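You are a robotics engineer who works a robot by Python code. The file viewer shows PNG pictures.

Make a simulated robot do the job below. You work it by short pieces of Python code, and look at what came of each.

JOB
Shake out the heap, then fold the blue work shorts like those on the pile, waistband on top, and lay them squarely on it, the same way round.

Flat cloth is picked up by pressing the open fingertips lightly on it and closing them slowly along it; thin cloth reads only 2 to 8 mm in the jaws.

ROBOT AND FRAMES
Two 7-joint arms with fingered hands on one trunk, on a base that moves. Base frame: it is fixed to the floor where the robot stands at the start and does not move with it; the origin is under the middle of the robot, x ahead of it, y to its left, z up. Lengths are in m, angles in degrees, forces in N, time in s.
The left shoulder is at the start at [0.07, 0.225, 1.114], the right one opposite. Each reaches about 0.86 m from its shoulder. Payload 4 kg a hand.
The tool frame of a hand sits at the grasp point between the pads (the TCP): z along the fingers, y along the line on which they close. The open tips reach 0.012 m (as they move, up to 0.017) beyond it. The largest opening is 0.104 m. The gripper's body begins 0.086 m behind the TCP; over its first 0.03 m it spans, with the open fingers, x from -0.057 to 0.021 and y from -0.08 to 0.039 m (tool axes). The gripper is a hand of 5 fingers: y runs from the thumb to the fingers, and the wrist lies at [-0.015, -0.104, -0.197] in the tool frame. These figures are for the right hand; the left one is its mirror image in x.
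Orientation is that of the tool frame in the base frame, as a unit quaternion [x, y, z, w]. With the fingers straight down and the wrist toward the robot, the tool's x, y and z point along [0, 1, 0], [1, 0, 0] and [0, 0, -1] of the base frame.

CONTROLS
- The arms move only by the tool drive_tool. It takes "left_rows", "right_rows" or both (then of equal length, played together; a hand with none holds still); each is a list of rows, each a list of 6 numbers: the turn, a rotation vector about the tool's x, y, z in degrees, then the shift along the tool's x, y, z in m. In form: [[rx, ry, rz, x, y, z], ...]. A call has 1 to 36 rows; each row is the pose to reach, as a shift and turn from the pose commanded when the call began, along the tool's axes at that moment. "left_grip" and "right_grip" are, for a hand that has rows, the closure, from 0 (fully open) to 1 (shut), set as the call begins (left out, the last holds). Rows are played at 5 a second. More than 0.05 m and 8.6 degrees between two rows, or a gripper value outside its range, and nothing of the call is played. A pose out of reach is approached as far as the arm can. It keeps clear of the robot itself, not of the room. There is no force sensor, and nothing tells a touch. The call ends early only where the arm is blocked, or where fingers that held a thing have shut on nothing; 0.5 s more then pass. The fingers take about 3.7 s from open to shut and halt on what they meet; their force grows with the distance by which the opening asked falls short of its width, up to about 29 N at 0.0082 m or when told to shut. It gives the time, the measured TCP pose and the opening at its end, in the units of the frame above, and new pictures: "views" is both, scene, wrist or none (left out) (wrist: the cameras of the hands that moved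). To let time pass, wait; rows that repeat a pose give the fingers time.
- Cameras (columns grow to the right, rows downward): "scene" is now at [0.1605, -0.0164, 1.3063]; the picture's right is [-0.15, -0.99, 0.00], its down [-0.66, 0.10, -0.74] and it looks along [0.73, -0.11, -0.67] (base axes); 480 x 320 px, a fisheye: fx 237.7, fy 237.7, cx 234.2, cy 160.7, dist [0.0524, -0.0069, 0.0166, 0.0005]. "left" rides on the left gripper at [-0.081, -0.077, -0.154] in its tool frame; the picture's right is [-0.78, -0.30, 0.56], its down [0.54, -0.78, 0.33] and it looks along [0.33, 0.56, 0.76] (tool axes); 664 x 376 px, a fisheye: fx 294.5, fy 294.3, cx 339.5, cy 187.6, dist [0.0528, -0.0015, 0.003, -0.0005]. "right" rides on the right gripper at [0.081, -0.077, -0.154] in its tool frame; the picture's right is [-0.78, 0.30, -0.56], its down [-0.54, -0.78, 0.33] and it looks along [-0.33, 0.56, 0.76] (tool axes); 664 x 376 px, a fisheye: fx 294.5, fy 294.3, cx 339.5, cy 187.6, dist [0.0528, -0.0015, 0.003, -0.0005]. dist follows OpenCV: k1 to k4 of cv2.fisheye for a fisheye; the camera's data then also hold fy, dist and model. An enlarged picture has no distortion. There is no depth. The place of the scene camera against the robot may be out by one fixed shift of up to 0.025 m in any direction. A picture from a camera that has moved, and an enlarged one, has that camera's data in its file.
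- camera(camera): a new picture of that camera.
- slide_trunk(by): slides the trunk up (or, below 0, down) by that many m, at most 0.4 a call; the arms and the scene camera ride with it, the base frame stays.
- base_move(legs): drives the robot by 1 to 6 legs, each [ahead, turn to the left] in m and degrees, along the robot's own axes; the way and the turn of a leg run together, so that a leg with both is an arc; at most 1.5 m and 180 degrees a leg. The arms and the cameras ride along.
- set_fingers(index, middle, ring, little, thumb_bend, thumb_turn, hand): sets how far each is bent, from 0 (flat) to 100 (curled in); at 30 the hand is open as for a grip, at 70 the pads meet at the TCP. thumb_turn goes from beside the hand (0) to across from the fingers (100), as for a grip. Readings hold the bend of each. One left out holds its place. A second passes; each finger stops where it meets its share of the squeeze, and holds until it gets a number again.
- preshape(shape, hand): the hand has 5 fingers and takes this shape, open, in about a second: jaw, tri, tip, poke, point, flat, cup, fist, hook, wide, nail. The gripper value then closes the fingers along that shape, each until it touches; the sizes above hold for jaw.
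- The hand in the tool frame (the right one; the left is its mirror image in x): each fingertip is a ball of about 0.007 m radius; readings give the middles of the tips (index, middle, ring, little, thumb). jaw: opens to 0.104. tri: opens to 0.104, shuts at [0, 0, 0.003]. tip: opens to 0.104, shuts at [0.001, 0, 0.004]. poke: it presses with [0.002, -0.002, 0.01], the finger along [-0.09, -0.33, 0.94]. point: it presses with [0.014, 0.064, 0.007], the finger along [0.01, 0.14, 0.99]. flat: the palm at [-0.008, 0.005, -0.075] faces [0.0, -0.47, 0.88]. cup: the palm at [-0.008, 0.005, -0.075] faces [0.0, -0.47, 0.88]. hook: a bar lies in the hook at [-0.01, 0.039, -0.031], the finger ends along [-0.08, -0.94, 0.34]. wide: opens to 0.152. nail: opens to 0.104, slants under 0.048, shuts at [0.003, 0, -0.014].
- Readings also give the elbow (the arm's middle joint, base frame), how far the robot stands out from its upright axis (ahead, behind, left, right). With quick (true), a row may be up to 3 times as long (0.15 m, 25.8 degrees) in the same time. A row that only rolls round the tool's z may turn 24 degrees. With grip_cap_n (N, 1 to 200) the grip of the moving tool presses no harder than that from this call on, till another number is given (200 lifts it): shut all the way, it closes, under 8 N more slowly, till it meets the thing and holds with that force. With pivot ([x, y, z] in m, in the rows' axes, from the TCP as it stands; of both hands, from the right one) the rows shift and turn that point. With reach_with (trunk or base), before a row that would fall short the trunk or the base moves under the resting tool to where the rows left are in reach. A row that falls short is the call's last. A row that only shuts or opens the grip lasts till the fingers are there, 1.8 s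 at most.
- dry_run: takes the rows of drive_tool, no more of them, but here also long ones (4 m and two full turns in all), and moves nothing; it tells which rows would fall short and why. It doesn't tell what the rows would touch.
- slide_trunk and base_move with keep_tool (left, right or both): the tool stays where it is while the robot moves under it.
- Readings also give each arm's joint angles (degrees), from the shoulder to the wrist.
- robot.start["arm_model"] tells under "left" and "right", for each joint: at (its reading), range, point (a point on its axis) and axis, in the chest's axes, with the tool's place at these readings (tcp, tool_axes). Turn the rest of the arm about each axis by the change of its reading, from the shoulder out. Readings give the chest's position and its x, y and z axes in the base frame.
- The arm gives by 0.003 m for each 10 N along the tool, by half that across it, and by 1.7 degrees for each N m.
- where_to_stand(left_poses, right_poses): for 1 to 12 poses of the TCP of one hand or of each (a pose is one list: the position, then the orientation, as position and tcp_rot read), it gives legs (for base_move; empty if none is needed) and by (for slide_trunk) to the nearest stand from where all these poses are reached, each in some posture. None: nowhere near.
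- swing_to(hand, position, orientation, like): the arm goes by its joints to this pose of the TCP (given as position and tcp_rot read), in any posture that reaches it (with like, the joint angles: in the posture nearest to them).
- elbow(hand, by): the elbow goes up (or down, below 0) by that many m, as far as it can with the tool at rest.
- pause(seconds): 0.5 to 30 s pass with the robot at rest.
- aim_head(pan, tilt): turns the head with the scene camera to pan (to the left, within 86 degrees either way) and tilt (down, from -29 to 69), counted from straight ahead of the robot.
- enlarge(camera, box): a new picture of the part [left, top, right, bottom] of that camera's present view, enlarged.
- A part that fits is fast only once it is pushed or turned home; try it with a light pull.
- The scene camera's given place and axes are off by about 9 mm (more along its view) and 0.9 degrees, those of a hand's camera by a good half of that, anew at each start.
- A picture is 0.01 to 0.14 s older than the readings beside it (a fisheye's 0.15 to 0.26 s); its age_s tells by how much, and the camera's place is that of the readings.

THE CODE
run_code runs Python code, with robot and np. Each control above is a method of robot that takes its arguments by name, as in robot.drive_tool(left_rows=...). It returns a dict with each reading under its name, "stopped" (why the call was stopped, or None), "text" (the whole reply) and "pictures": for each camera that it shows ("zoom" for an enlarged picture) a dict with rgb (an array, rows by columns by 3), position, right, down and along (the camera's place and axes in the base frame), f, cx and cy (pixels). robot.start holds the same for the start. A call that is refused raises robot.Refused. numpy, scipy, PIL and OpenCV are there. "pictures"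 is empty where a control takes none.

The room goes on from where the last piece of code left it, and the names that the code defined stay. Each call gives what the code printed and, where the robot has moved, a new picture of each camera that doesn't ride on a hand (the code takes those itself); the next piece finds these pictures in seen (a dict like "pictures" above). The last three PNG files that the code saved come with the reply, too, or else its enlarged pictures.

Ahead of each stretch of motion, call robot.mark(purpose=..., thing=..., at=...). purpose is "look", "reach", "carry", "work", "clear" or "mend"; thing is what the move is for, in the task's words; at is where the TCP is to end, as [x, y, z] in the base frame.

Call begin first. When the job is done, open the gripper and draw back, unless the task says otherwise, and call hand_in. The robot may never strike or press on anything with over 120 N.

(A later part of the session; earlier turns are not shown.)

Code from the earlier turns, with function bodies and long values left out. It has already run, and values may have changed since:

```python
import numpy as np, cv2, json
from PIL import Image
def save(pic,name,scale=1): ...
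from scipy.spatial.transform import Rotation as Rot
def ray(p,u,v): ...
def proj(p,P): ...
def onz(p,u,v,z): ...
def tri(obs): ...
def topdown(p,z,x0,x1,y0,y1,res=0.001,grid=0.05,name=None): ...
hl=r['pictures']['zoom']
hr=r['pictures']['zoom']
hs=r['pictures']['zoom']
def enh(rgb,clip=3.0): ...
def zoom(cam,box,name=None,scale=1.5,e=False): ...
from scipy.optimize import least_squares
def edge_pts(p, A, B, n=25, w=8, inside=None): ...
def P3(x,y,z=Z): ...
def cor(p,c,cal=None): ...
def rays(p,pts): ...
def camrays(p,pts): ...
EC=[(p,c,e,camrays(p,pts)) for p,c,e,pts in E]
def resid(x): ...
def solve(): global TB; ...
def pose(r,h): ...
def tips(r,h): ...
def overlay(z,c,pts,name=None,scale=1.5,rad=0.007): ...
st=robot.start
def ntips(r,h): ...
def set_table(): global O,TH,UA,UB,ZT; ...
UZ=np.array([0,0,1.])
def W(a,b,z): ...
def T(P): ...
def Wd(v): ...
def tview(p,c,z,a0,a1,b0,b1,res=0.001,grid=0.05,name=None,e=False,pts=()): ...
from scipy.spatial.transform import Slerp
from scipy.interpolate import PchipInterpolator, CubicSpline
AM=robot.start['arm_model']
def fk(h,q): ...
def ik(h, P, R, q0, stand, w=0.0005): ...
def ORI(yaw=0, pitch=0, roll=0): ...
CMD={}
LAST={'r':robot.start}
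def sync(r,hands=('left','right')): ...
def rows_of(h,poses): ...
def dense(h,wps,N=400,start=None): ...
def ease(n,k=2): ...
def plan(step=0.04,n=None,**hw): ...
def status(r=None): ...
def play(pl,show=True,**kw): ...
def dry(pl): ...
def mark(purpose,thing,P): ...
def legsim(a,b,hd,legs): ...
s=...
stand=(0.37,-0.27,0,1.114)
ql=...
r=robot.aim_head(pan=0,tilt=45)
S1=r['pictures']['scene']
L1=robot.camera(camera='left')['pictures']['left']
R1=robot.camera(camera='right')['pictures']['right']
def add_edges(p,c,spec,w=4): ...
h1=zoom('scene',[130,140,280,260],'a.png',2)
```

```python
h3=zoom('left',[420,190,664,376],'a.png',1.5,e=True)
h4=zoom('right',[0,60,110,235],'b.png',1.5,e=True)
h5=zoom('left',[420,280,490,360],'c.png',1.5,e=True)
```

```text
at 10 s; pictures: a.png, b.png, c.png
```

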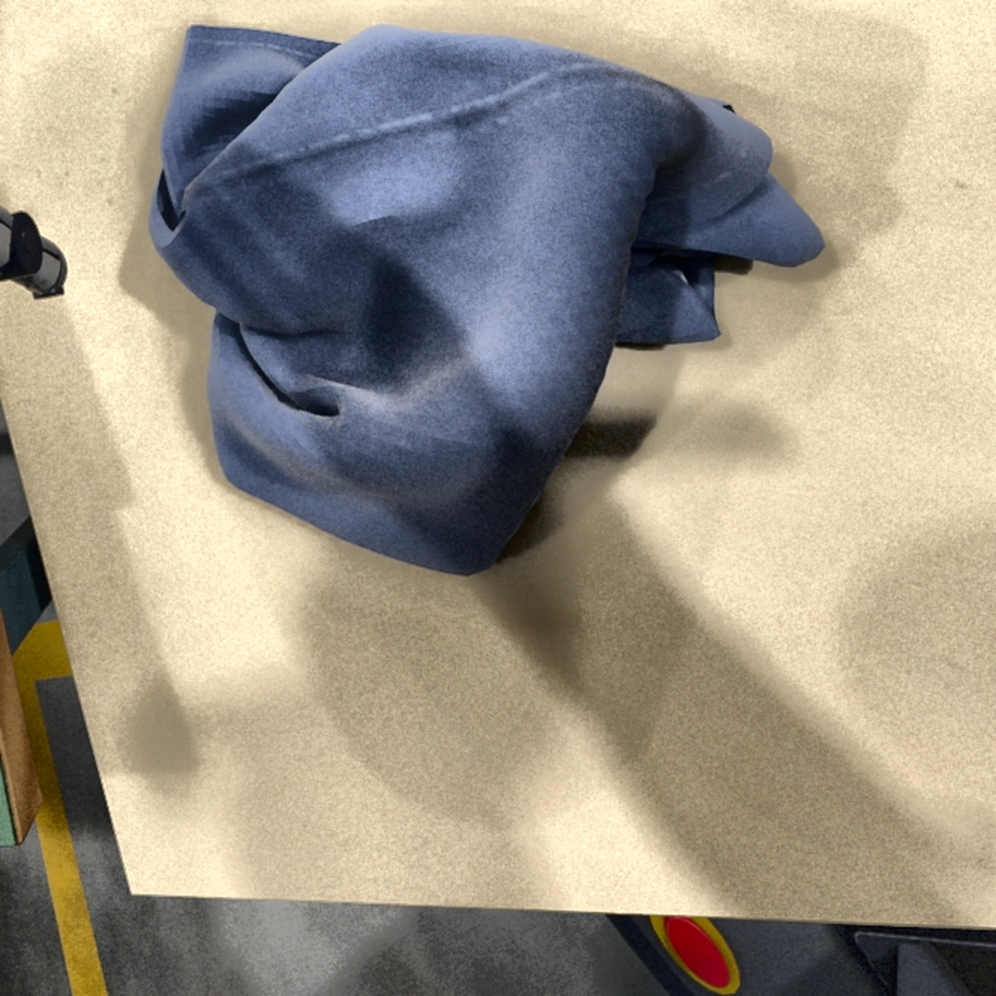

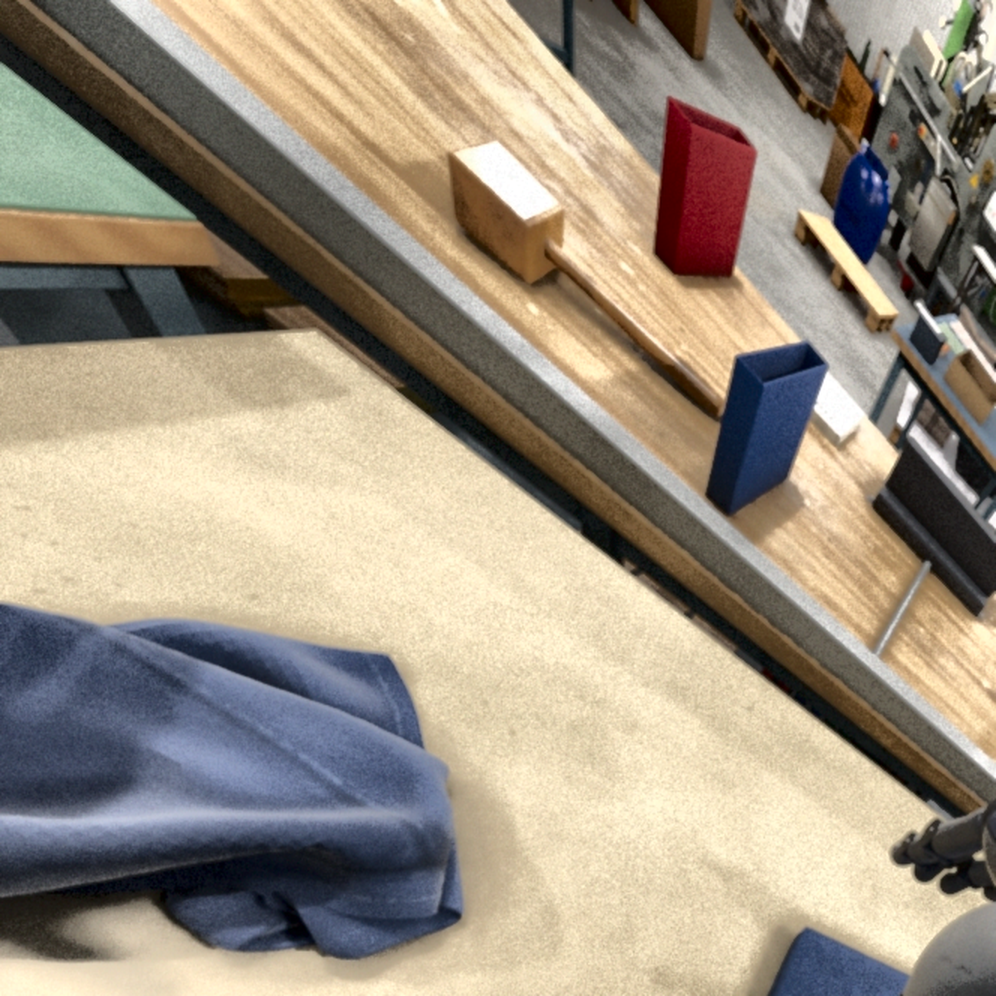

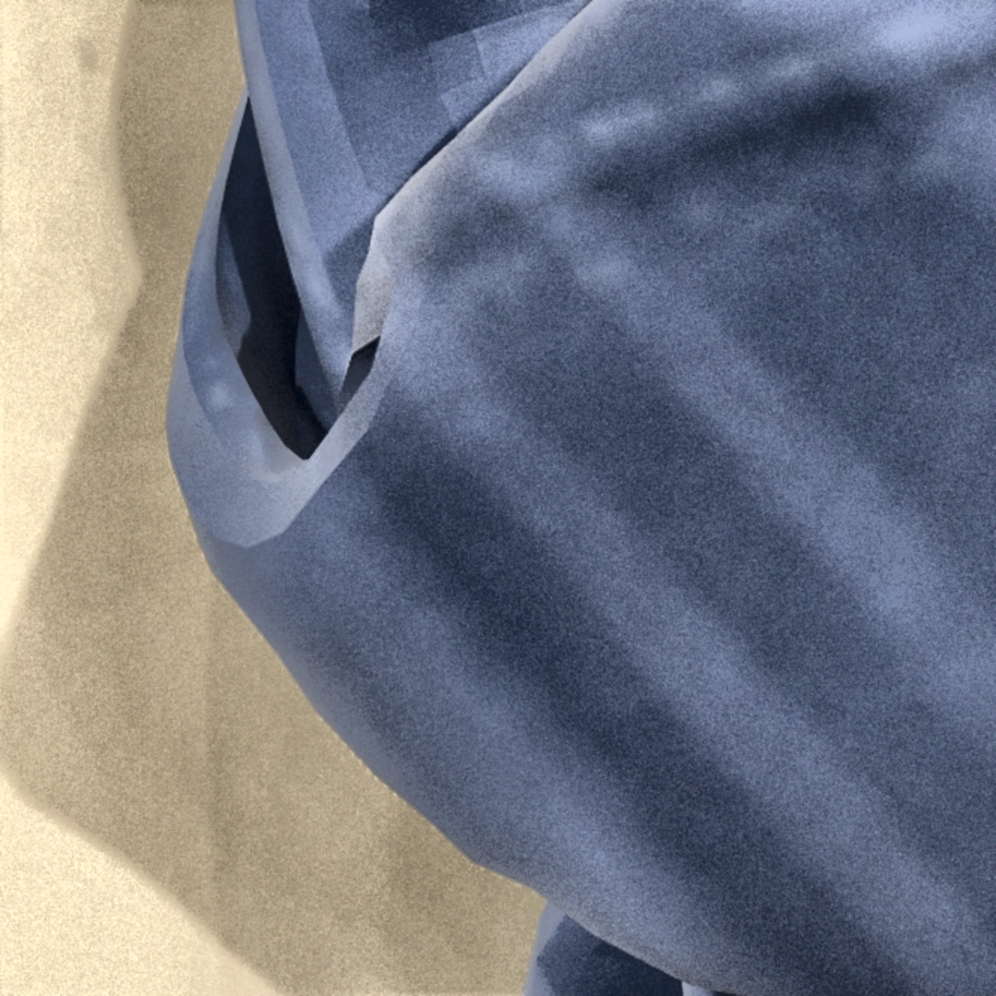

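```python
def bright(rgb,lo=10,hi=130,g=0.7):
    return (np.clip((rgb.astype(float)-lo)/(hi-lo),0,1)**g*255).astype(np.uint8)
def avgzoom(cam,box,n=4):
    zs=[zoom(cam,box) for _ in range(n)]; z=dict(zs[0]); z['rgb']=np.mean([q['rgb'] for q in zs],0).astype(np.uint8); return z
h6=avgzoom('scene',[200,185,275,235]); save({'rgb':bright(h6['rgb'])},'a.png',2)
h7=avgzoom('scene',[170,195,230,255]); save({'rgb':bright(h7['rgb'])},'b.png',2)
h8=avgzoom('scene',[135,190,195,255]); save({'rgb':bright(h8['rgb'])},'c.png',2)
```

```text
at 10 s; pictures: a.png, b.png, c.png
```

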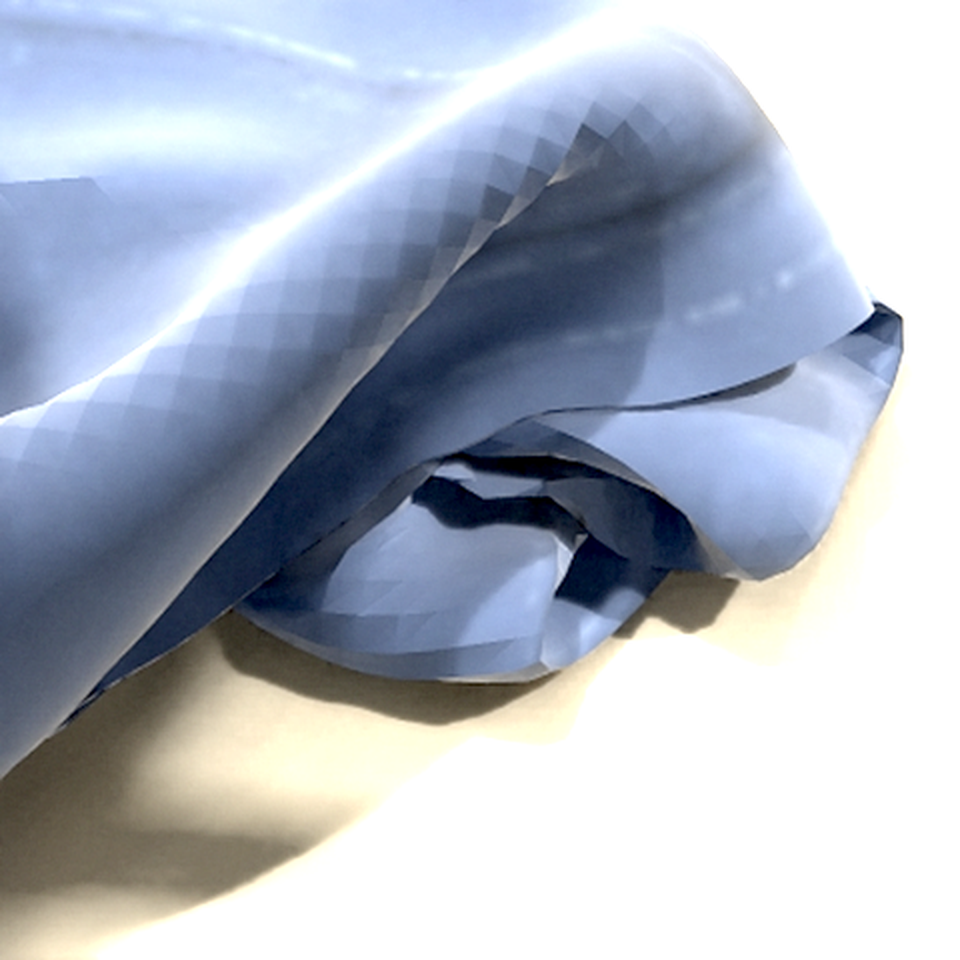

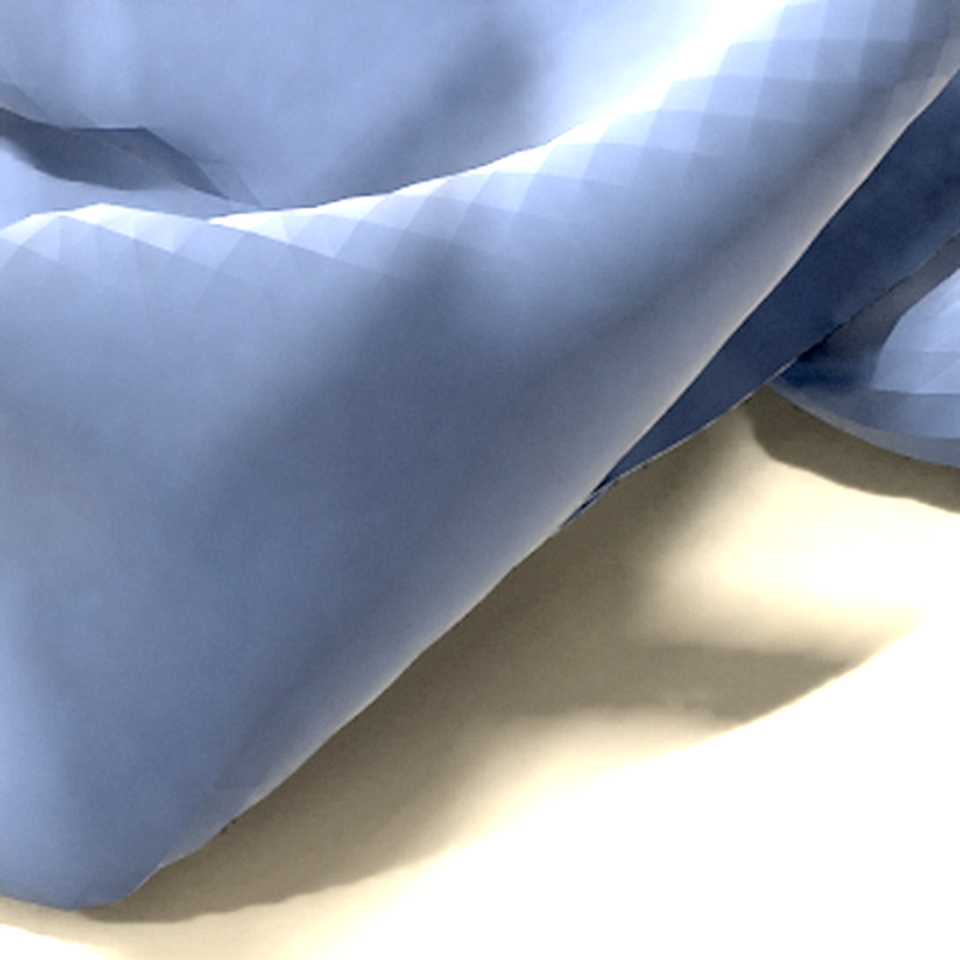

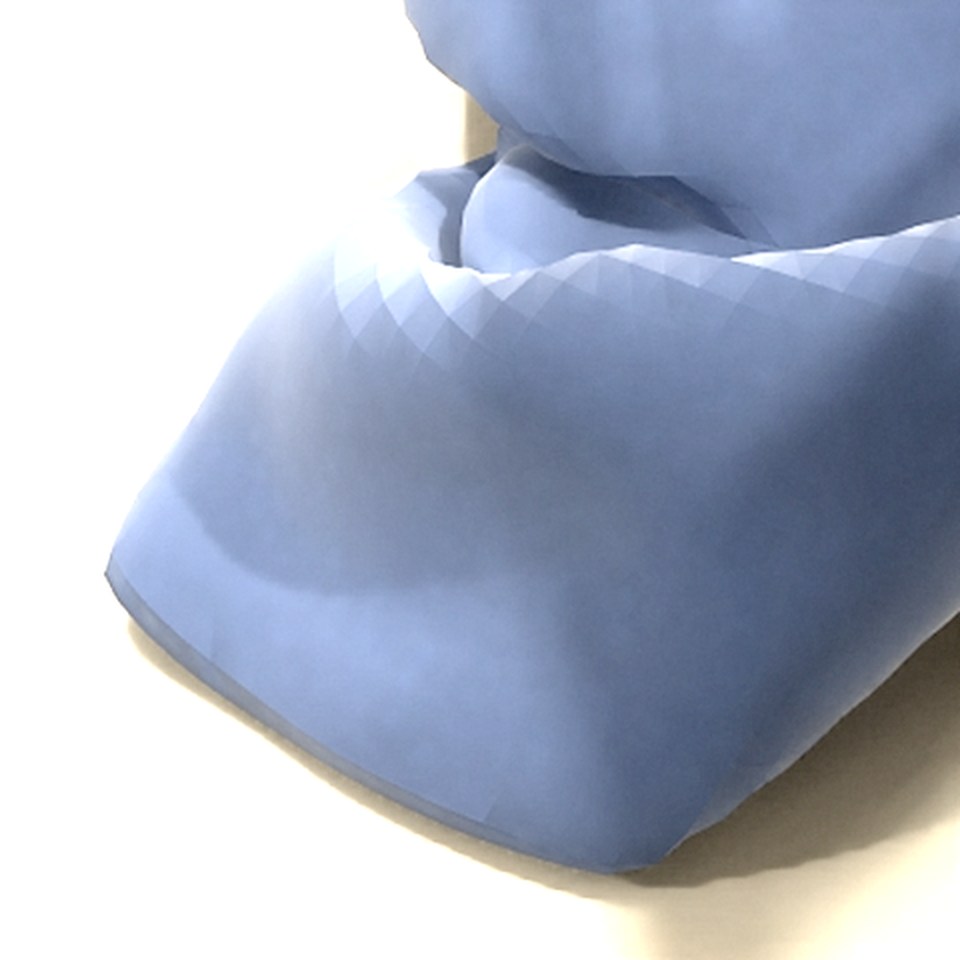

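```python
ims=[tview(p,c,0.87,0.2,0.52,0.08,0.38,res=0.0007,e=True) for p,c in ((h3,'L'),(h1,'S'),(hl,'L'),(hr,'R'),(h4,'R'),(hs,'S'))]
Image.fromarray(np.vstack([np.hstack(ims[:3]),np.hstack(ims[3:])])).save('a.png')
# visual hull
def bluemask(rgb):
    r=rgb.astype(int); return ((r[...,2]-r[...,0])>8)
A,B,Zs=np.meshgrid(np.arange(0.12,0.55,0.004),np.arange(0.05,0.45,0.004),np.arange(0.802,0.95,0.003),indexing='ij')
Pv=O+A[...,None]*UA+B[...,None]*UB+Zs[...,None]*UZ; occ=np.ones(A.shape,bool)
for p,c in ((h3,'L'),(h1,'S'),(hl,'L'),(hr,'R'),(h4,'R'),(hs,'S')):
    m=cv2.dilate(bluemask(p['rgb']).astype(np.uint8),np.ones((3,3))); uv=np.round(proj(cor(p,c),Pv)).astype(int)
    ins=(uv[...,0]>=0)&(uv[...,0]<m.shape[1])&(uv[...,1]>=0)&(uv[...,1]<m.shape[0])
    occ&=~ins|(m[np.clip(uv[...,1],0,m.shape[0]-1),np.clip(uv[...,0],0,m.shape[1]-1)]>0)
H=np.where(occ,Zs,0.8).max(2)
np.set_printoptions(linewidth=200,suppress=True)
print('    ',(A[::5,0,0]*100).round().astype(int))
for j in range(80,5,-4): print('%.3f'%B[0,j,0],((H[::5,j]-0.8)*1000).round().astype(int))
```

```text
[12 14 16 18 20 22 24 26 28 30 32 34 36 38 40 42 44 46 48 50 52 54]
0.370 [149 149 149   0   0   0   0  14  26  17   8   0   0   0   0   0   0   0   0   0   0   0]
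0.354 [ 0  0  0  0  0  0  0 29 38 26 17  8  0  0  0  0  0  0  0  0  0  0]
0.338 [149   0   0   0   0   0  32  41  47  35  26  23   8   0   0   0   0   0   0   0   0   0]
0.322 [149   0   0   0   0  11  44  56  53  44  35  35  35  35   0   0   0   0   0   0   0   0]
0.306 [149   0   0   0   0  35  53  68  62  53  47  50  47  47  41   0   0   0   0   0   0   0]
0.290 [ 0  0  0  0 32 47 62 80 71 62 62 62 59 56 50 44  0  0  0  0  0  0]
0.274 [ 0  0  0  0 50 65 80 89 80 74 74 74 71 68 59 53  0  0  0  0  0  0]
0.258 [149   0   0   0  62  77  89  98  89  86  86  86  83  74  68  62  53   0   0   0   0   0]
0.242 [  0   0   0   0  62  92 101 107  98  98  98  98  92  83  77  74  62  23   0   0   0   0]
0.226 [  0   0   0   0   0 101 116 116 110 113 110 107 101  95  89  80  62  38   0   0   0   0]
0.210 [  0   0   0   0  29 113 131 125 125 125 122 116 110 104  98  77  56  35   0 149   0   0]
0.194 [  0   0   0  26  44 107 143 137 137 134 131 125 119 113  95  68  35  14 149 149   0   0]
0.178 [  0   0   0  38  62  74 149 149 149 149 143 116 110  98  56  56  35   0 149 149   0  50]
0.162 [  0   0  14  44  71  92 149 149 149 134 107  71  17  47  23   0   0   0   0   0 104 149]
0.146 [  0   0  20  47  71  98 119 134 122  89  59   0   0   0   0   0   0   0  92 149 149 149]
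0.130 [  0   0   0  17  41  65  86  95  74  41   0   0   0 122   0   0   0   0 149 149 149 149]
0.114 [  0   0   0   0  11  32  50  56  29   0   0   0 143 104   0 149   0   0 149 149 149 149]
0.098 [  0   0   0   0   0   0  14  11   0   0   0 149 131   0 149   0   0   0 149 149 149 149]
0.082 [  0   0   0   0   0   0 149 149 149 149 149   0   0 149   0   0   0 149 149 149 149 149]
at 10 s; pictures: a.png
```

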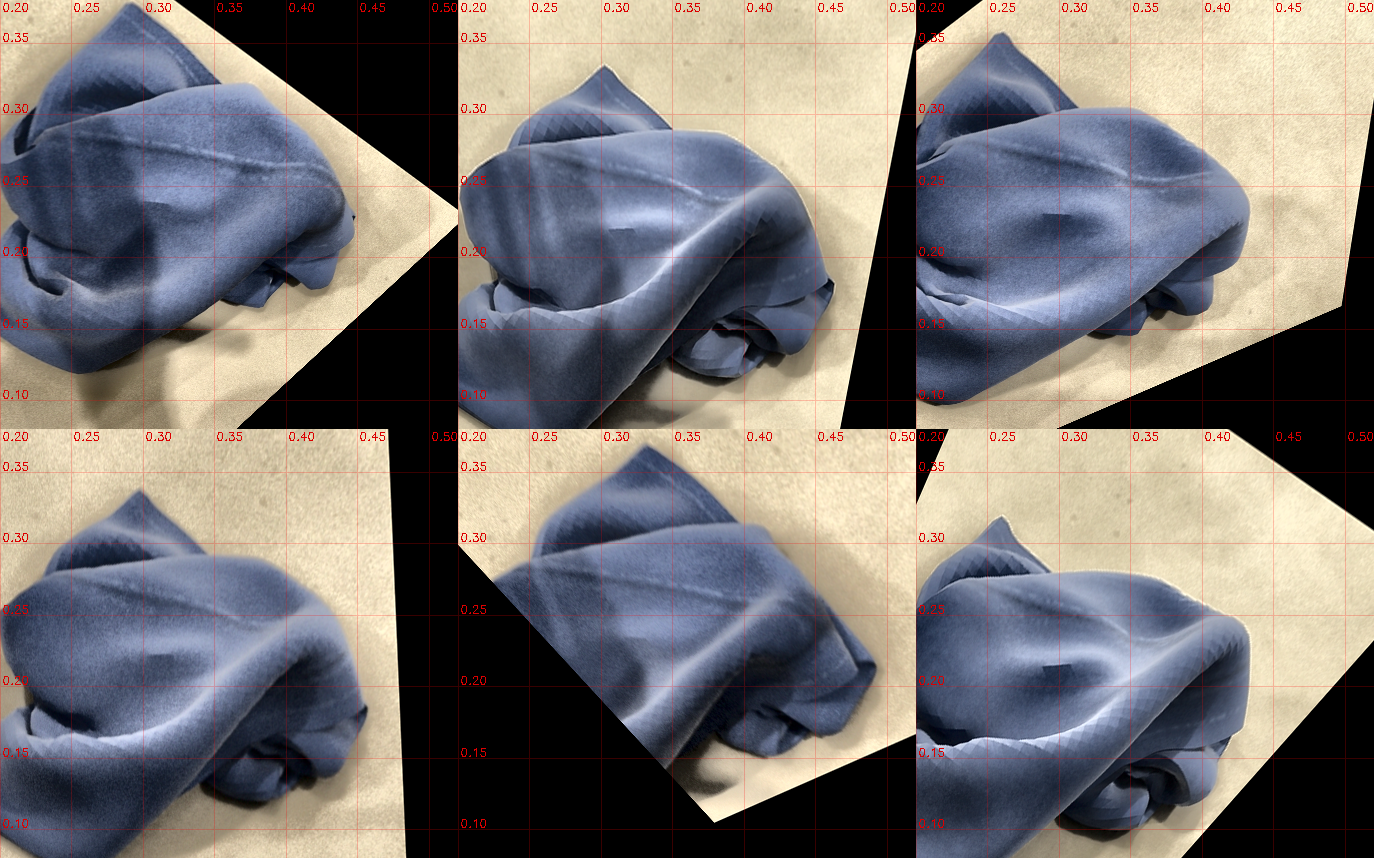

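```python
def cur_stand():
    r=LAST['r']; x,y,hd=r['robot x, y, heading']; t=T(r['chest position']); return (t[0],t[1],hd-np.degrees(TH),t[2])
def ikpath(h,poses,q0=None,stand=None,every=1):
    q=np.array(LAST['r'][h+'_joint angles'] if q0 is None else q0,float); stand=stand or cur_stand()
    for i,(P,R) in enumerate(poses):
        q,e,er,el=ik(h,P,R,q,stand)
        if i%every==0 or i==len(poses)-1 or e>0.002: print(h,i,T(P).round(2),q.round(),round(e,3),round(er,1),el.round(2))
    return q
G1=W(0.335,0.180,0.850); RG1=ORI(42,20); zt=RG1.apply([0,0,1])
LW=(W(0.06,0.24,1.05),ORI(-15,15,-35))
pl=plan(right=[(W(0.48,0.16,1.0),ORI(28,14)),(G1-0.07*zt,RG1)],left=[LW])
print(len(pl['right'])); dry(pl); q=ikpath('right',pl['right'],every=4); ikpath('left',pl['left'],every=6)
up=plan(right=[(G1,RG1),(G1+0.15*UZ,RG1),(W(0.45,0.28,1.45),ORI(20,40))])
dry({'right':[pl['right'][-1],(G1,RG1),(G1+0.15*UZ,RG1),(W(0.45,0.28,1.45),ORI(20,40))]})
ikpath('right',[(G1,RG1),(G1+0.15*UZ,RG1),(W(0.4,0.22,1.25),ORI(30,30)),(W(0.45,0.28,1.45),ORI(20,40))],q0=q)
```

```text
13
right hand would fall short: row 12, 13 (row 12: joint 1, 2 at its end (1 is at the shoulder); short by 0.022 m and 2.0 degrees; another posture of the arm reaches the last pose; with reach_with the robot looks for a place from which the rows are in reach)
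left fingertips at the last pose, as now bent (base frame): [[0.677, 0.167, 1.066], [0.678, 0.181, 1.056], [0.678, 0.197, 1.05], [0.67, 0.219, 1.056], [0.565, 0.153, 1.034]]
right fingertips at the last pose, as now bent (base frame): [[0.689, -0.079, 0.933], [0.705, -0.085, 0.932], [0.72, -0.093, 0.936], [0.73, -0.107, 0.953], [0.651, -0.183, 0.894]]
right 0 [0.69 0.23 1.11] [-13. 130.  27. 110. 107. -54.  40.] 0.0 0.0 [ 0.85 -0.15  1.32]
right 4 [0.57 0.18 1.05] [-15. 132.  30. 132.  86. -38.  61.] 0.0 0.0 [ 0.84 -0.14  1.33]
right 8 [0.45 0.16 0.98] [-46. 140.  49. 140.  41. -42.  95.] 0.0 0.0 [ 0.81 -0.02  1.29]
right 10 [0.38 0.16 0.94] [-64. 145.  58. 137.  27. -46.  95.] 0.006 1.2 [0.78 0.04 1.23]
right 11 [0.36 0.16 0.92] [-64. 145.  55. 135.  21. -39.  98.] 0.022 3.7 [0.78 0.04 1.23]
right 12 [0.35 0.16 0.92] [-64. 145.  54. 134.  18. -36. 100.] 0.03 4.7 [0.78 0.04 1.23]
left 0 [0.21 0.32 1.05] [ 83.  40. -56. 101.  59. -97.  49.] 0.0 0.0 [-0.04  0.07  1.09]
left 6 [0.13 0.28 1.05] [ 65.  65. -40. 111.  81. -72.  37.] 0.0 0.0 [-0.14 -0.04  1.07]
left 12 [0.06 0.24 1.05] [ 45.  88. -34. 106. 125. -47.   1.] 0.0 0.0 [-0.18 -0.16  1.11]
right hand would fall short: row 1, 2, 3, 4 (row 1: joint 1, 2 at its end (1 is at the shoulder); short by 0.035 m and 4.0 degrees; another posture of the arm reaches the last pose; with reach_with the robot looks for a place from which the rows are in reach)
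right fingertips at the last pose, as now bent (base frame): [[0.85, -0.136, 1.485], [0.863, -0.147, 1.485], [0.873, -0.161, 1.488], [0.873, -0.181, 1.501], [0.79, -0.204, 1.41]]
right 0 [0.34 0.18 0.85] [-64. 145.  45. 130.   2. -28. 112.] 0.076 7.8 [0.79 0.04 1.22]
right 1 [0.34 0.18 1.  ] [-64. 145.  70. 130.  44. -41.  80.] 0.018 3.5 [0.78 0.04 1.23]
right 2 [0.4  0.22 1.25] [-44. 141.  87. 113.  80. -54.  59.] 0.0 0.0 [ 0.8  -0.03  1.31]
right 3 [0.45 0.28 1.45] [-36. 145.  90.  86.  86. -55.  43.] 0.016 4.4 [ 0.78 -0.05  1.34]
at 10 s; pictures: scene
```

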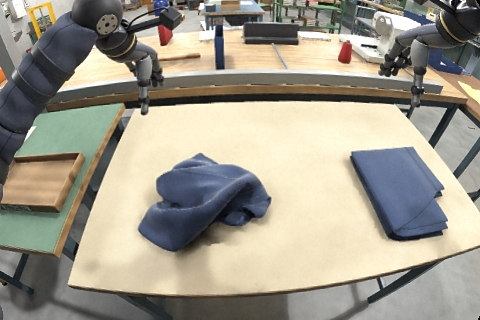

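```python
def postures(h,P,R,stand=None,n=40,seed=0):
    stand=stand or cur_stand(); rg=np.array(AM[h]['range']); rng=np.random.default_rng(seed); out=[]
    for i in range(n):
        q0=rg[:,0]+(rg[:,1]-rg[:,0])*rng.uniform(0.15,0.85,7)
        q,e,er,el=ik(h,P,R,q0,stand,w=0.0002)
        if e<0.001 and er<0.3: out.append((min((q-rg[:,0]).min(),(rg[:,1]-q).min()),q,el))
    out.sort(key=lambda o:o[2][2])
    return out
for m,q,el in postures('right',G1-0.07*zt,RG1,n=60): print(round(m),q.round(),el.round(2))
```

```text
11 [ 15.  -9. -26. 133.  13. -95.  -9.] [ 0.54 -0.11  0.81]
11 [ 16.  -7. -27. 133.  14. -94.  -7.] [ 0.55 -0.1   0.81]
11 [ 17.  -6. -28. 133.  15. -94.  -6.] [ 0.56 -0.1   0.81]
8 [ 13. -15. -24. 133.  10. -96. -15.] [ 0.51 -0.12  0.81]
11 [ 19.  -2. -30. 133.  17. -92.  -0.] [ 0.58 -0.09  0.81]
11 [ 22.   2. -33. 133.  19. -91.   4.] [ 0.6  -0.07  0.81]
11 [ 22.   2. -33. 133.  19. -91.   4.] [ 0.61 -0.07  0.81]
11 [ 27.   9. -38. 133.  22. -88.  13.] [ 0.65 -0.05  0.83]
11 [ 33.  17. -44. 133.  25. -84.  22.] [ 0.69 -0.03  0.85]
11 [ 34.  17. -45. 133.  25. -83.  23.] [ 0.69 -0.03  0.86]
11 [ 34.  17. -45. 133.  25. -83.  23.] [ 0.69 -0.03  0.86]
11 [ 35.  18. -46. 133.  26. -83.  24.] [ 0.7  -0.02  0.86]
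11 [ 39.  21. -50. 133.  27. -80.  29.] [ 0.71 -0.01  0.88]
11 [ 42.  24. -53. 133.  28. -78.  33.] [ 0.73 -0.    0.89]
11 [  43.   24.  -54.  133. -152.   78. -146.] [0.73 0.   0.9 ]
11 [ 43.  25. -54. 133.  28. -78.  34.] [0.73 0.   0.9 ]
11 [ 44.  25. -55. 133.  28. -77.  35.] [0.73 0.   0.9 ]
11 [  48.   28.  -59.  133. -151.   75. -141.] [0.75 0.01 0.92]
11 [ 53.  30. -63. 133.  29. -73.  43.] [0.76 0.02 0.94]
11 [  53.   30.  -64.  133. -151.   73. -136.] [0.76 0.02 0.94]
11 [ 55.  31. -66. 133.  29. -72.  45.] [0.76 0.03 0.95]
11 [ 57.  31. -68. 133.  30. -71.  47.] [0.76 0.03 0.96]
11 [  63.   33.  -74.  133. -150.   68. -127.] [0.77 0.04 0.99]
11 [ 64.  33. -75. 133.  30. -67.  54.] [0.78 0.04 0.99]
11 [ 66.  34. -77. 133.  30. -66.  55.] [0.78 0.04 1.  ]
11 [ 67.  34. -77. 133.  30. -66.  56.] [0.78 0.04 1.01]
11 [ 73.  35. -84. 133.  30. -63.  62.] [0.78 0.05 1.04]
11 [ 76.  35. -87. 133.  29. -62.  64.] [0.78 0.05 1.05]
11 [ 77.  35. -88. 133.  29. -62.  64.] [0.78 0.06 1.05]
11 [ 81.  35. -91. 133.  29. -60.  68.] [0.78 0.06 1.07]
11 [ 83.  35. -93. 133.  29. -59.  69.] [0.78 0.06 1.08]
11 [ 83.  35. -94. 133.  29. -59.  70.] [0.78 0.06 1.08]
11 [ 83.  35. -94. 133.  29. -59.  70.] [0.78 0.06 1.08]
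11 [ 85.  35. -95. 133.  28. -59.  71.] [0.78 0.06 1.09]
11 [  91.   34. -101.  133. -153.   56. -103.] [0.78 0.07 1.11]
11 [  91.   34. -102.  133.   27.  -56.   77.] [0.78 0.07 1.12]
10 [  97.   33. -108.  133. -154.   53.  -97.] [0.77 0.07 1.14]
11 [  98.   33. -108.  133.   26.  -53.   84.] [0.77 0.07 1.15]
11 [  99.   32. -110.  133.   25.  -53.   85.] [0.77 0.07 1.15]
4 [ 111.   27. -121.  133. -160.   48.  -81.] [0.75 0.07 1.21]
at 10 s; pictures: none, as the robot has not moved
```

```python
def fkT(h,q,stand=None):
    stand=stand or cur_stand(); Rc=Rot.from_euler('z',TH+np.radians(stand[2])); C=W(stand[0],stand[1],stand[3])
    p,R,el=fk(h,q); return T(C+Rc.apply(p)),Rc*Rot.from_matrix(R),T(C+Rc.apply(el))
PRE=G1-0.11*zt
qg,_,_,_=ik('right',PRE,RG1,np.array([65,34,-76,133,30,-67,55.]),cur_stand()); print(qg.round(),T(PRE))
q0=np.array(LAST['r']['right_joint angles'])
for t in np.linspace(0,1,9):
    p,R,el=fkT('right',q0+(qg-q0)*t); print(p.round(2),el.round(2))
ikpath('right',[(G1,RG1),(G1+0.15*UZ,RG1),(W(0.4,0.22,1.25),ORI(30,30)),(W(0.45,0.28,1.45),ORI(20,40))],q0=qg)
for LW in [(W(0.08,0.28,1.05),ORI(-15,15,-25)),(W(0.08,0.30,1.05),ORI(-30,30,-20)),(W(0.08,0.30,1.05),ORI(0,0,-70))]:
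    pl=plan(left=[LW]); ikpath('left',pl['left'],every=50); dry(pl)
```

```text
[ 70.  35. -72. 136.  37. -71.  55.] [0.36017418 0.15204125 0.95336619]
[0.7  0.23 1.12] [ 0.84 -0.15  1.33]
[0.78 0.21 1.09] [ 0.89 -0.19  1.28]
[0.81 0.19 1.03] [ 0.92 -0.22  1.21]
[0.79 0.18 0.98] [ 0.93 -0.21  1.14]
[0.73 0.19 0.93] [ 0.93 -0.19  1.08]
[0.65 0.2  0.91] [ 0.91 -0.14  1.03]
[0.55 0.21 0.91] [ 0.88 -0.08  1.  ]
[0.45 0.19 0.93] [ 0.84 -0.01  1.  ]
[0.36 0.15 0.95] [0.78 0.05 1.02]
right 0 [0.34 0.18 0.85] [ 58.  31. -81. 125.  20. -59.  54.] 0.0 0.0 [0.76 0.03 0.96]
right 1 [0.34 0.18 1.  ] [ 76.  28. -69. 128.  44. -73.  53.] 0.0 0.0 [0.75 0.07 1.05]
right 2 [0.4  0.22 1.25] [101.  29. -51. 113.  64. -85.  49.] 0.0 0.0 [0.76 0.07 1.18]
right 3 [0.45 0.28 1.45] [121.  21. -50.  78.  62. -83.  33.] 0.0 0.0 [0.72 0.05 1.29]
left 0 [0.21 0.32 1.05] [ 82.  41. -55. 102.  60. -96.  49.] 0.0 0.0 [-0.04  0.07  1.09]
left 6 [0.08 0.28 1.05] [ 54.  76. -35. 106.  99. -56.  16.] 0.0 0.0 [-0.16 -0.1   1.07]
every row is in reach
left fingertips at the last pose, as now bent (base frame): [[0.722, 0.166, 1.065], [0.723, 0.181, 1.058], [0.722, 0.198, 1.054], [0.712, 0.218, 1.064], [0.61, 0.152, 1.033]]
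left 0 [0.21 0.32 1.05] [ 82.  41. -56. 102.  59. -95.  48.] 0.0 0.0 [-0.04  0.07  1.09]
left 8 [0.08 0.3  1.05] [ 44.  73. -26.  99. 115. -49. -17.] 0.0 0.0 [-0.16 -0.1   1.05]
every row is in reach
left fingertips at the last pose, as now bent (base frame): [[0.734, 0.16, 1.079], [0.739, 0.175, 1.073], [0.743, 0.192, 1.072], [0.736, 0.213, 1.082], [0.634, 0.175, 1.019]]
left 0 [0.21 0.33 1.05] [ 83.  40. -56. 101.  59. -96.  50.] 0.0 0.0 [-0.04  0.08  1.09]
left 12 [0.08 0.3  1.05] [ 31.  66. -13.  93. 121. -54.  28.] 0.0 0.0 [-0.15 -0.1   1.01]
every row is in reach
left fingertips at the last pose, as now bent (base frame): [[0.738, 0.191, 1.055], [0.737, 0.196, 1.039], [0.734, 0.205, 1.024], [0.722, 0.224, 1.016], [0.631, 0.144, 1.05]]
at 10 s; pictures: scene
```

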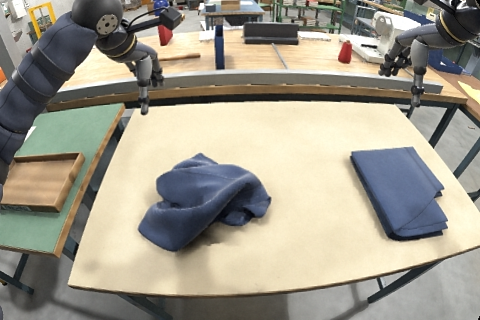

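```python
LW=(W(0.08,0.30,1.05),ORI(0,0,-60))
mark('reach','the heap',LW[0])
r=play(plan(left=[LW]))
mark('reach','the heap',PRE)
r=robot.swing_to(hand='right',position=[float(v) for v in PRE],orientation=[float(v) for v in RG1.as_quat()],like=[float(v) for v in qg]); LAST['r']=r; CMD['right']=(PRE,RG1); status(r)
R2=robot.camera(camera='right')['pictures']['right']
def shutline(h):
    p,R=CMD[h]; return [p+R.apply([0,0,d]) for d in (0,0.055,0.11)]
overlay(R2,'R',[G1,G1+RG1.apply([0,0.05,0.008]),G1+RG1.apply([0,-0.05,0.008])],'a.png')
```

```text
left T [0.0794 0.2999 1.05  ] err [-0.0006 -0.0001  0.    ] 0.1 open 0.1036 q [39.1, 69.8, -21.0, 94.8, 114.3, -55.0, 30.7] elb [-0.15 -0.09  1.03]
right T [0.6977 0.2341 1.1179] err [-0.     -0.0001 -0.0001] 0.0 open 0.1036 q [-14.1, 131.0, 27.3, 107.5, 108.0, -54.8, 38.9] elb [ 0.85 -0.15  1.33]
t 12.7 base [ 0.371 -0.273] -2.1 chest z 1.114 stopped None
left T [0.0799 0.2997 1.0502] err [-0.0001 -0.0003  0.0002] 0.1 open 0.1036 q [39.4, 69.8, -21.1, 94.8, 114.2, -55.2, 30.9] elb [-0.15 -0.09  1.03]
right T [0.3596 0.1521 0.9531] err [-0.0006  0.0001 -0.0003] 0.2 open 0.1036 q [67.7, 34.0, -70.5, 136.1, 36.3, -71.8, 53.7] elb [0.78 0.05 1.01]
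t 16.4 base [ 0.371 -0.273] -2.1 chest z 1.1129 stopped None
at 16 s; pictures: scene, a.png
```

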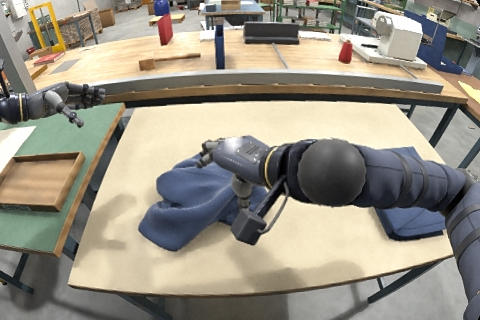

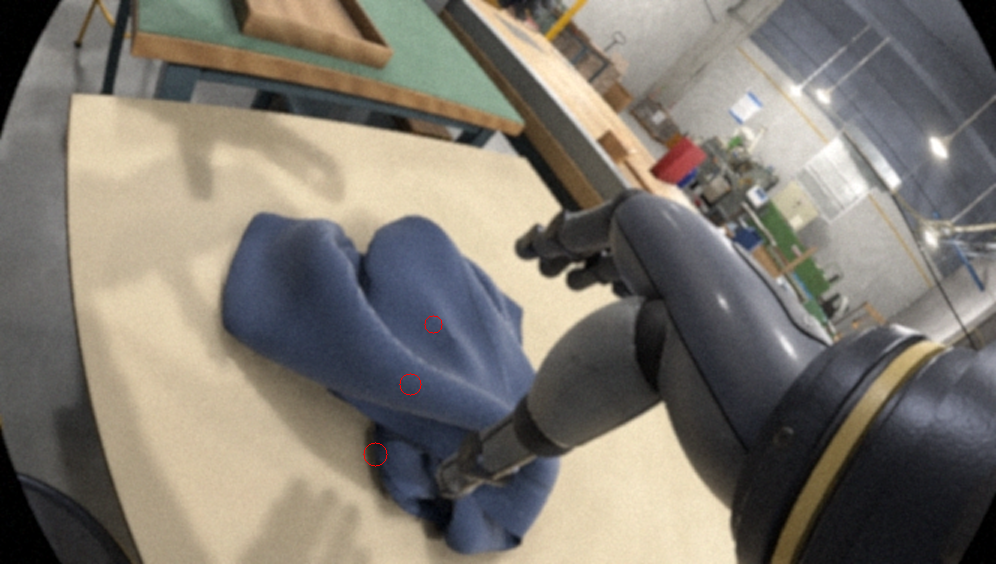

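```python
z=avgzoom('right',[190,220,330,360],3); zz=dict(z); zz['rgb']=bright(z['rgb'],20,170,0.8)
overlay(zz,'R',[G1,G1+RG1.apply([0,0.05,0.008]),G1+RG1.apply([0,-0.05,0.008])],'a.png'); g1z=z
```

```text
at 16 s; pictures: a.png
```

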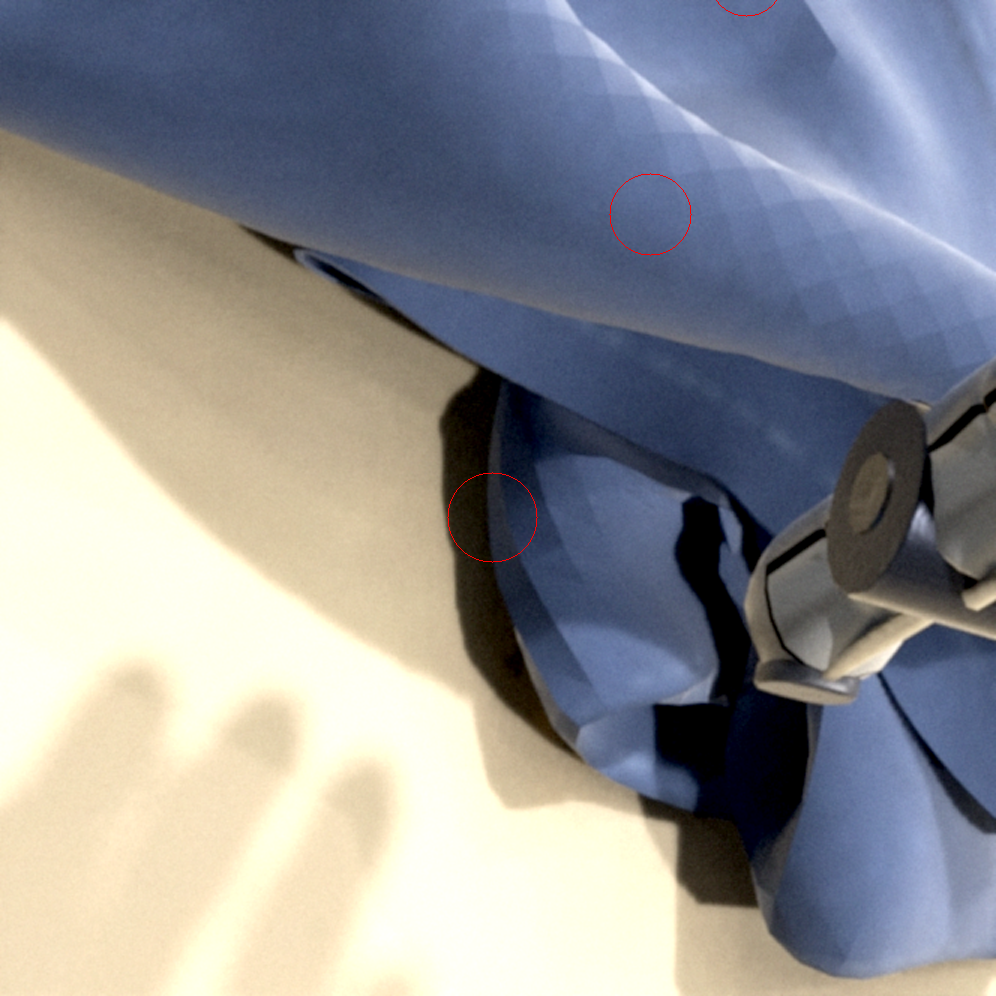

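```python
X,e=tri([(cor(g1z,'R'),298/1.5,257/1.5),(cor(h7,'S'),565/2,525/2)]); print(T(X),e)
G1=W(0.322,0.170,0.852)
mark('reach','the heap',G1)
r=play(plan(step=0.03,right=[(G1-0.05*zt,RG1),(G1,RG1)]),right_grip=0.15)
print(r['right_fingertips'],r['right_bend'])
save(robot.camera(camera='right')['pictures']['right'],'a.png',1.5)
r=play({'right':[(G1,RG1)]*10},right_grip=1.0)
print(r['right_fingertips'],r['right_bend'])
save(robot.camera(camera='right')['pictures']['right'],'b.png',1.5)
```

```text
[0.31604939 0.13528695 0.8271    ] [0.0002, 0.0002]
left T [0.0798 0.2997 1.0501] err [-0.0002 -0.0003  0.0001] 0.1 open 0.1036 q [39.3, 69.8, -21.1, 94.8, 114.2, -55.2, 30.9] elb [-0.15 -0.09  1.03]
right T [0.3216 0.1698 0.8514] err [-0.0004 -0.0002 -0.0006] 0.1 open 0.0877 q [56.5, 28.6, -79.6, 125.3, 18.3, -62.8, 54.1] elb [0.75 0.03 0.95]
t 18.0 base [ 0.371 -0.273] -2.1 chest z 1.1131 stopped None
[[0.0062, 0.0507, 0.0041], [-0.011, 0.0505, 0.0033], [-0.0269, 0.0517, 0.0003], [-0.0427, 0.0502, -0.0161], [-0.0001, -0.0523, 0.0033]] [36.0, 36.0, 36.0, 37.0, 37.0, 98.0]
left T [0.0798 0.2997 1.0501] err [-0.0002 -0.0003  0.0001] 0.1 open 0.1036 q [39.3, 69.8, -21.1, 94.8, 114.2, -55.2, 30.9] elb [-0.15 -0.09  1.03]
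right T [0.3217 0.1697 0.8517] err [-0.0003 -0.0003 -0.0003] 0.1 open 0.0 q [56.5, 28.6, -79.6, 125.4, 18.3, -62.8, 54.1] elb [0.75 0.03 0.95]
t 23.6 base [ 0.371 -0.273] -2.1 chest z 1.1131 stopped None
[[0.0064, 0.0038, 0.0038], [-0.0069, 0.0024, 0.0036], [-0.0276, 0.0004, -0.0002], [-0.0416, 0.0378, -0.0115], [0.0013, -0.012, 0.0035]] [69.0, 71.0, 72.0, 48.0, 68.0, 100.0]
at 24 s; pictures: scene, a.png, b.png
```

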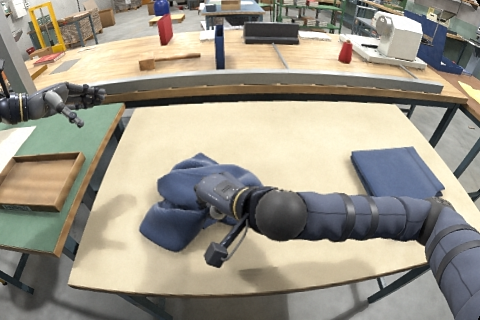

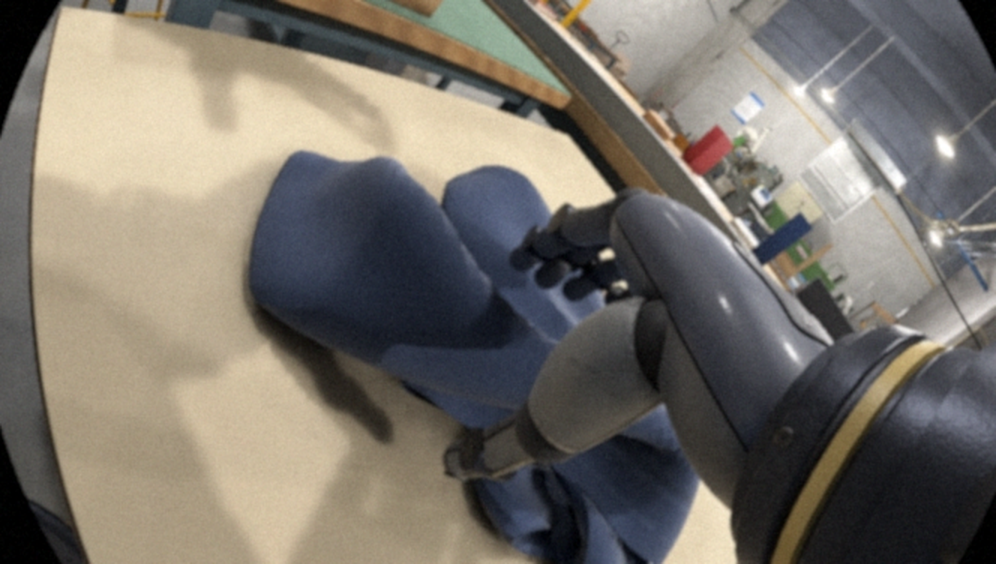

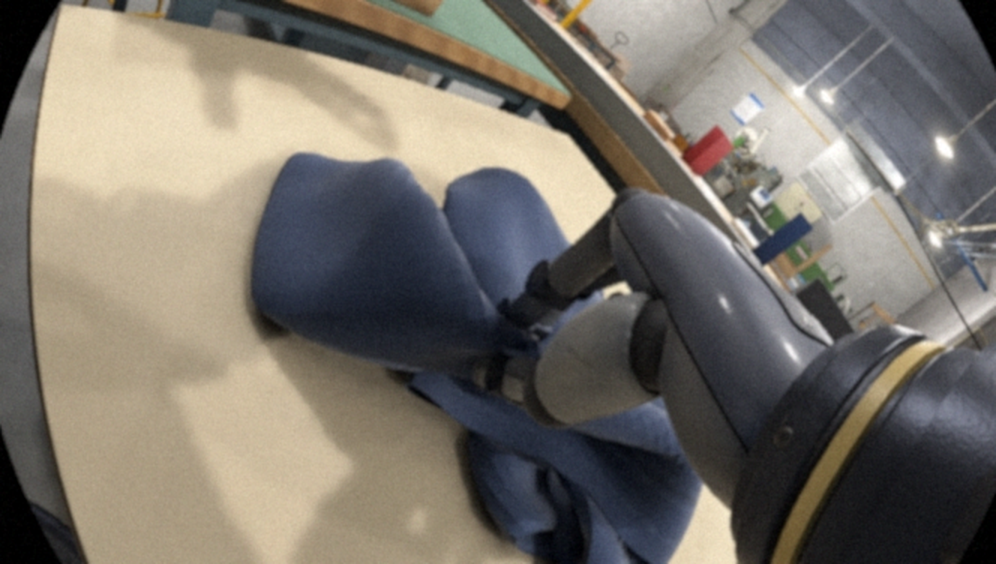

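```python
zoom('right',[290,170,410,290],'a.png',1.2,e=True)
P=W(0.35,0.20,1.05)
mark('work','the heap',P)
r=play(plan(step=0.035,right=[(G1+0.08*UZ,RG1),(P,ORI(36,24))]))
print(r['right_fingertips'],r['right_bend'])
save(robot.camera(camera='right')['pictures']['right'],'b.png',1.5)
save(robot.camera(camera='left')['pictures']['left'],'c.png',1.5)
```

```text
left T [0.0798 0.2996 1.0501] err [-0.0002 -0.0004  0.0001] 0.1 open 0.1036 q [39.0, 69.8, -21.1, 94.8, 114.3, -55.0, 30.7] elb [-0.15 -0.09  1.03]
right T [0.3503 0.2    1.0501] err [0.0003 0.     0.0001] 0.5 open 0.0 q [78.1, 28.0, -62.4, 127.6, 44.7, -78.1, 53.9] elb [0.75 0.08 1.06]
t 25.6 base [ 0.371 -0.273] -2.1 chest z 1.1146 stopped None
[[0.0064, 0.0038, 0.0038], [-0.0069, 0.0024, 0.0036], [-0.0276, 0.0004, -0.0002], [-0.0416, 0.0378, -0.0115], [0.0013, -0.012, 0.0035]] [69.0, 71.0, 72.0, 48.0, 68.0, 100.0]
at 26 s; pictures: scene, a.png, b.png, c.png
```

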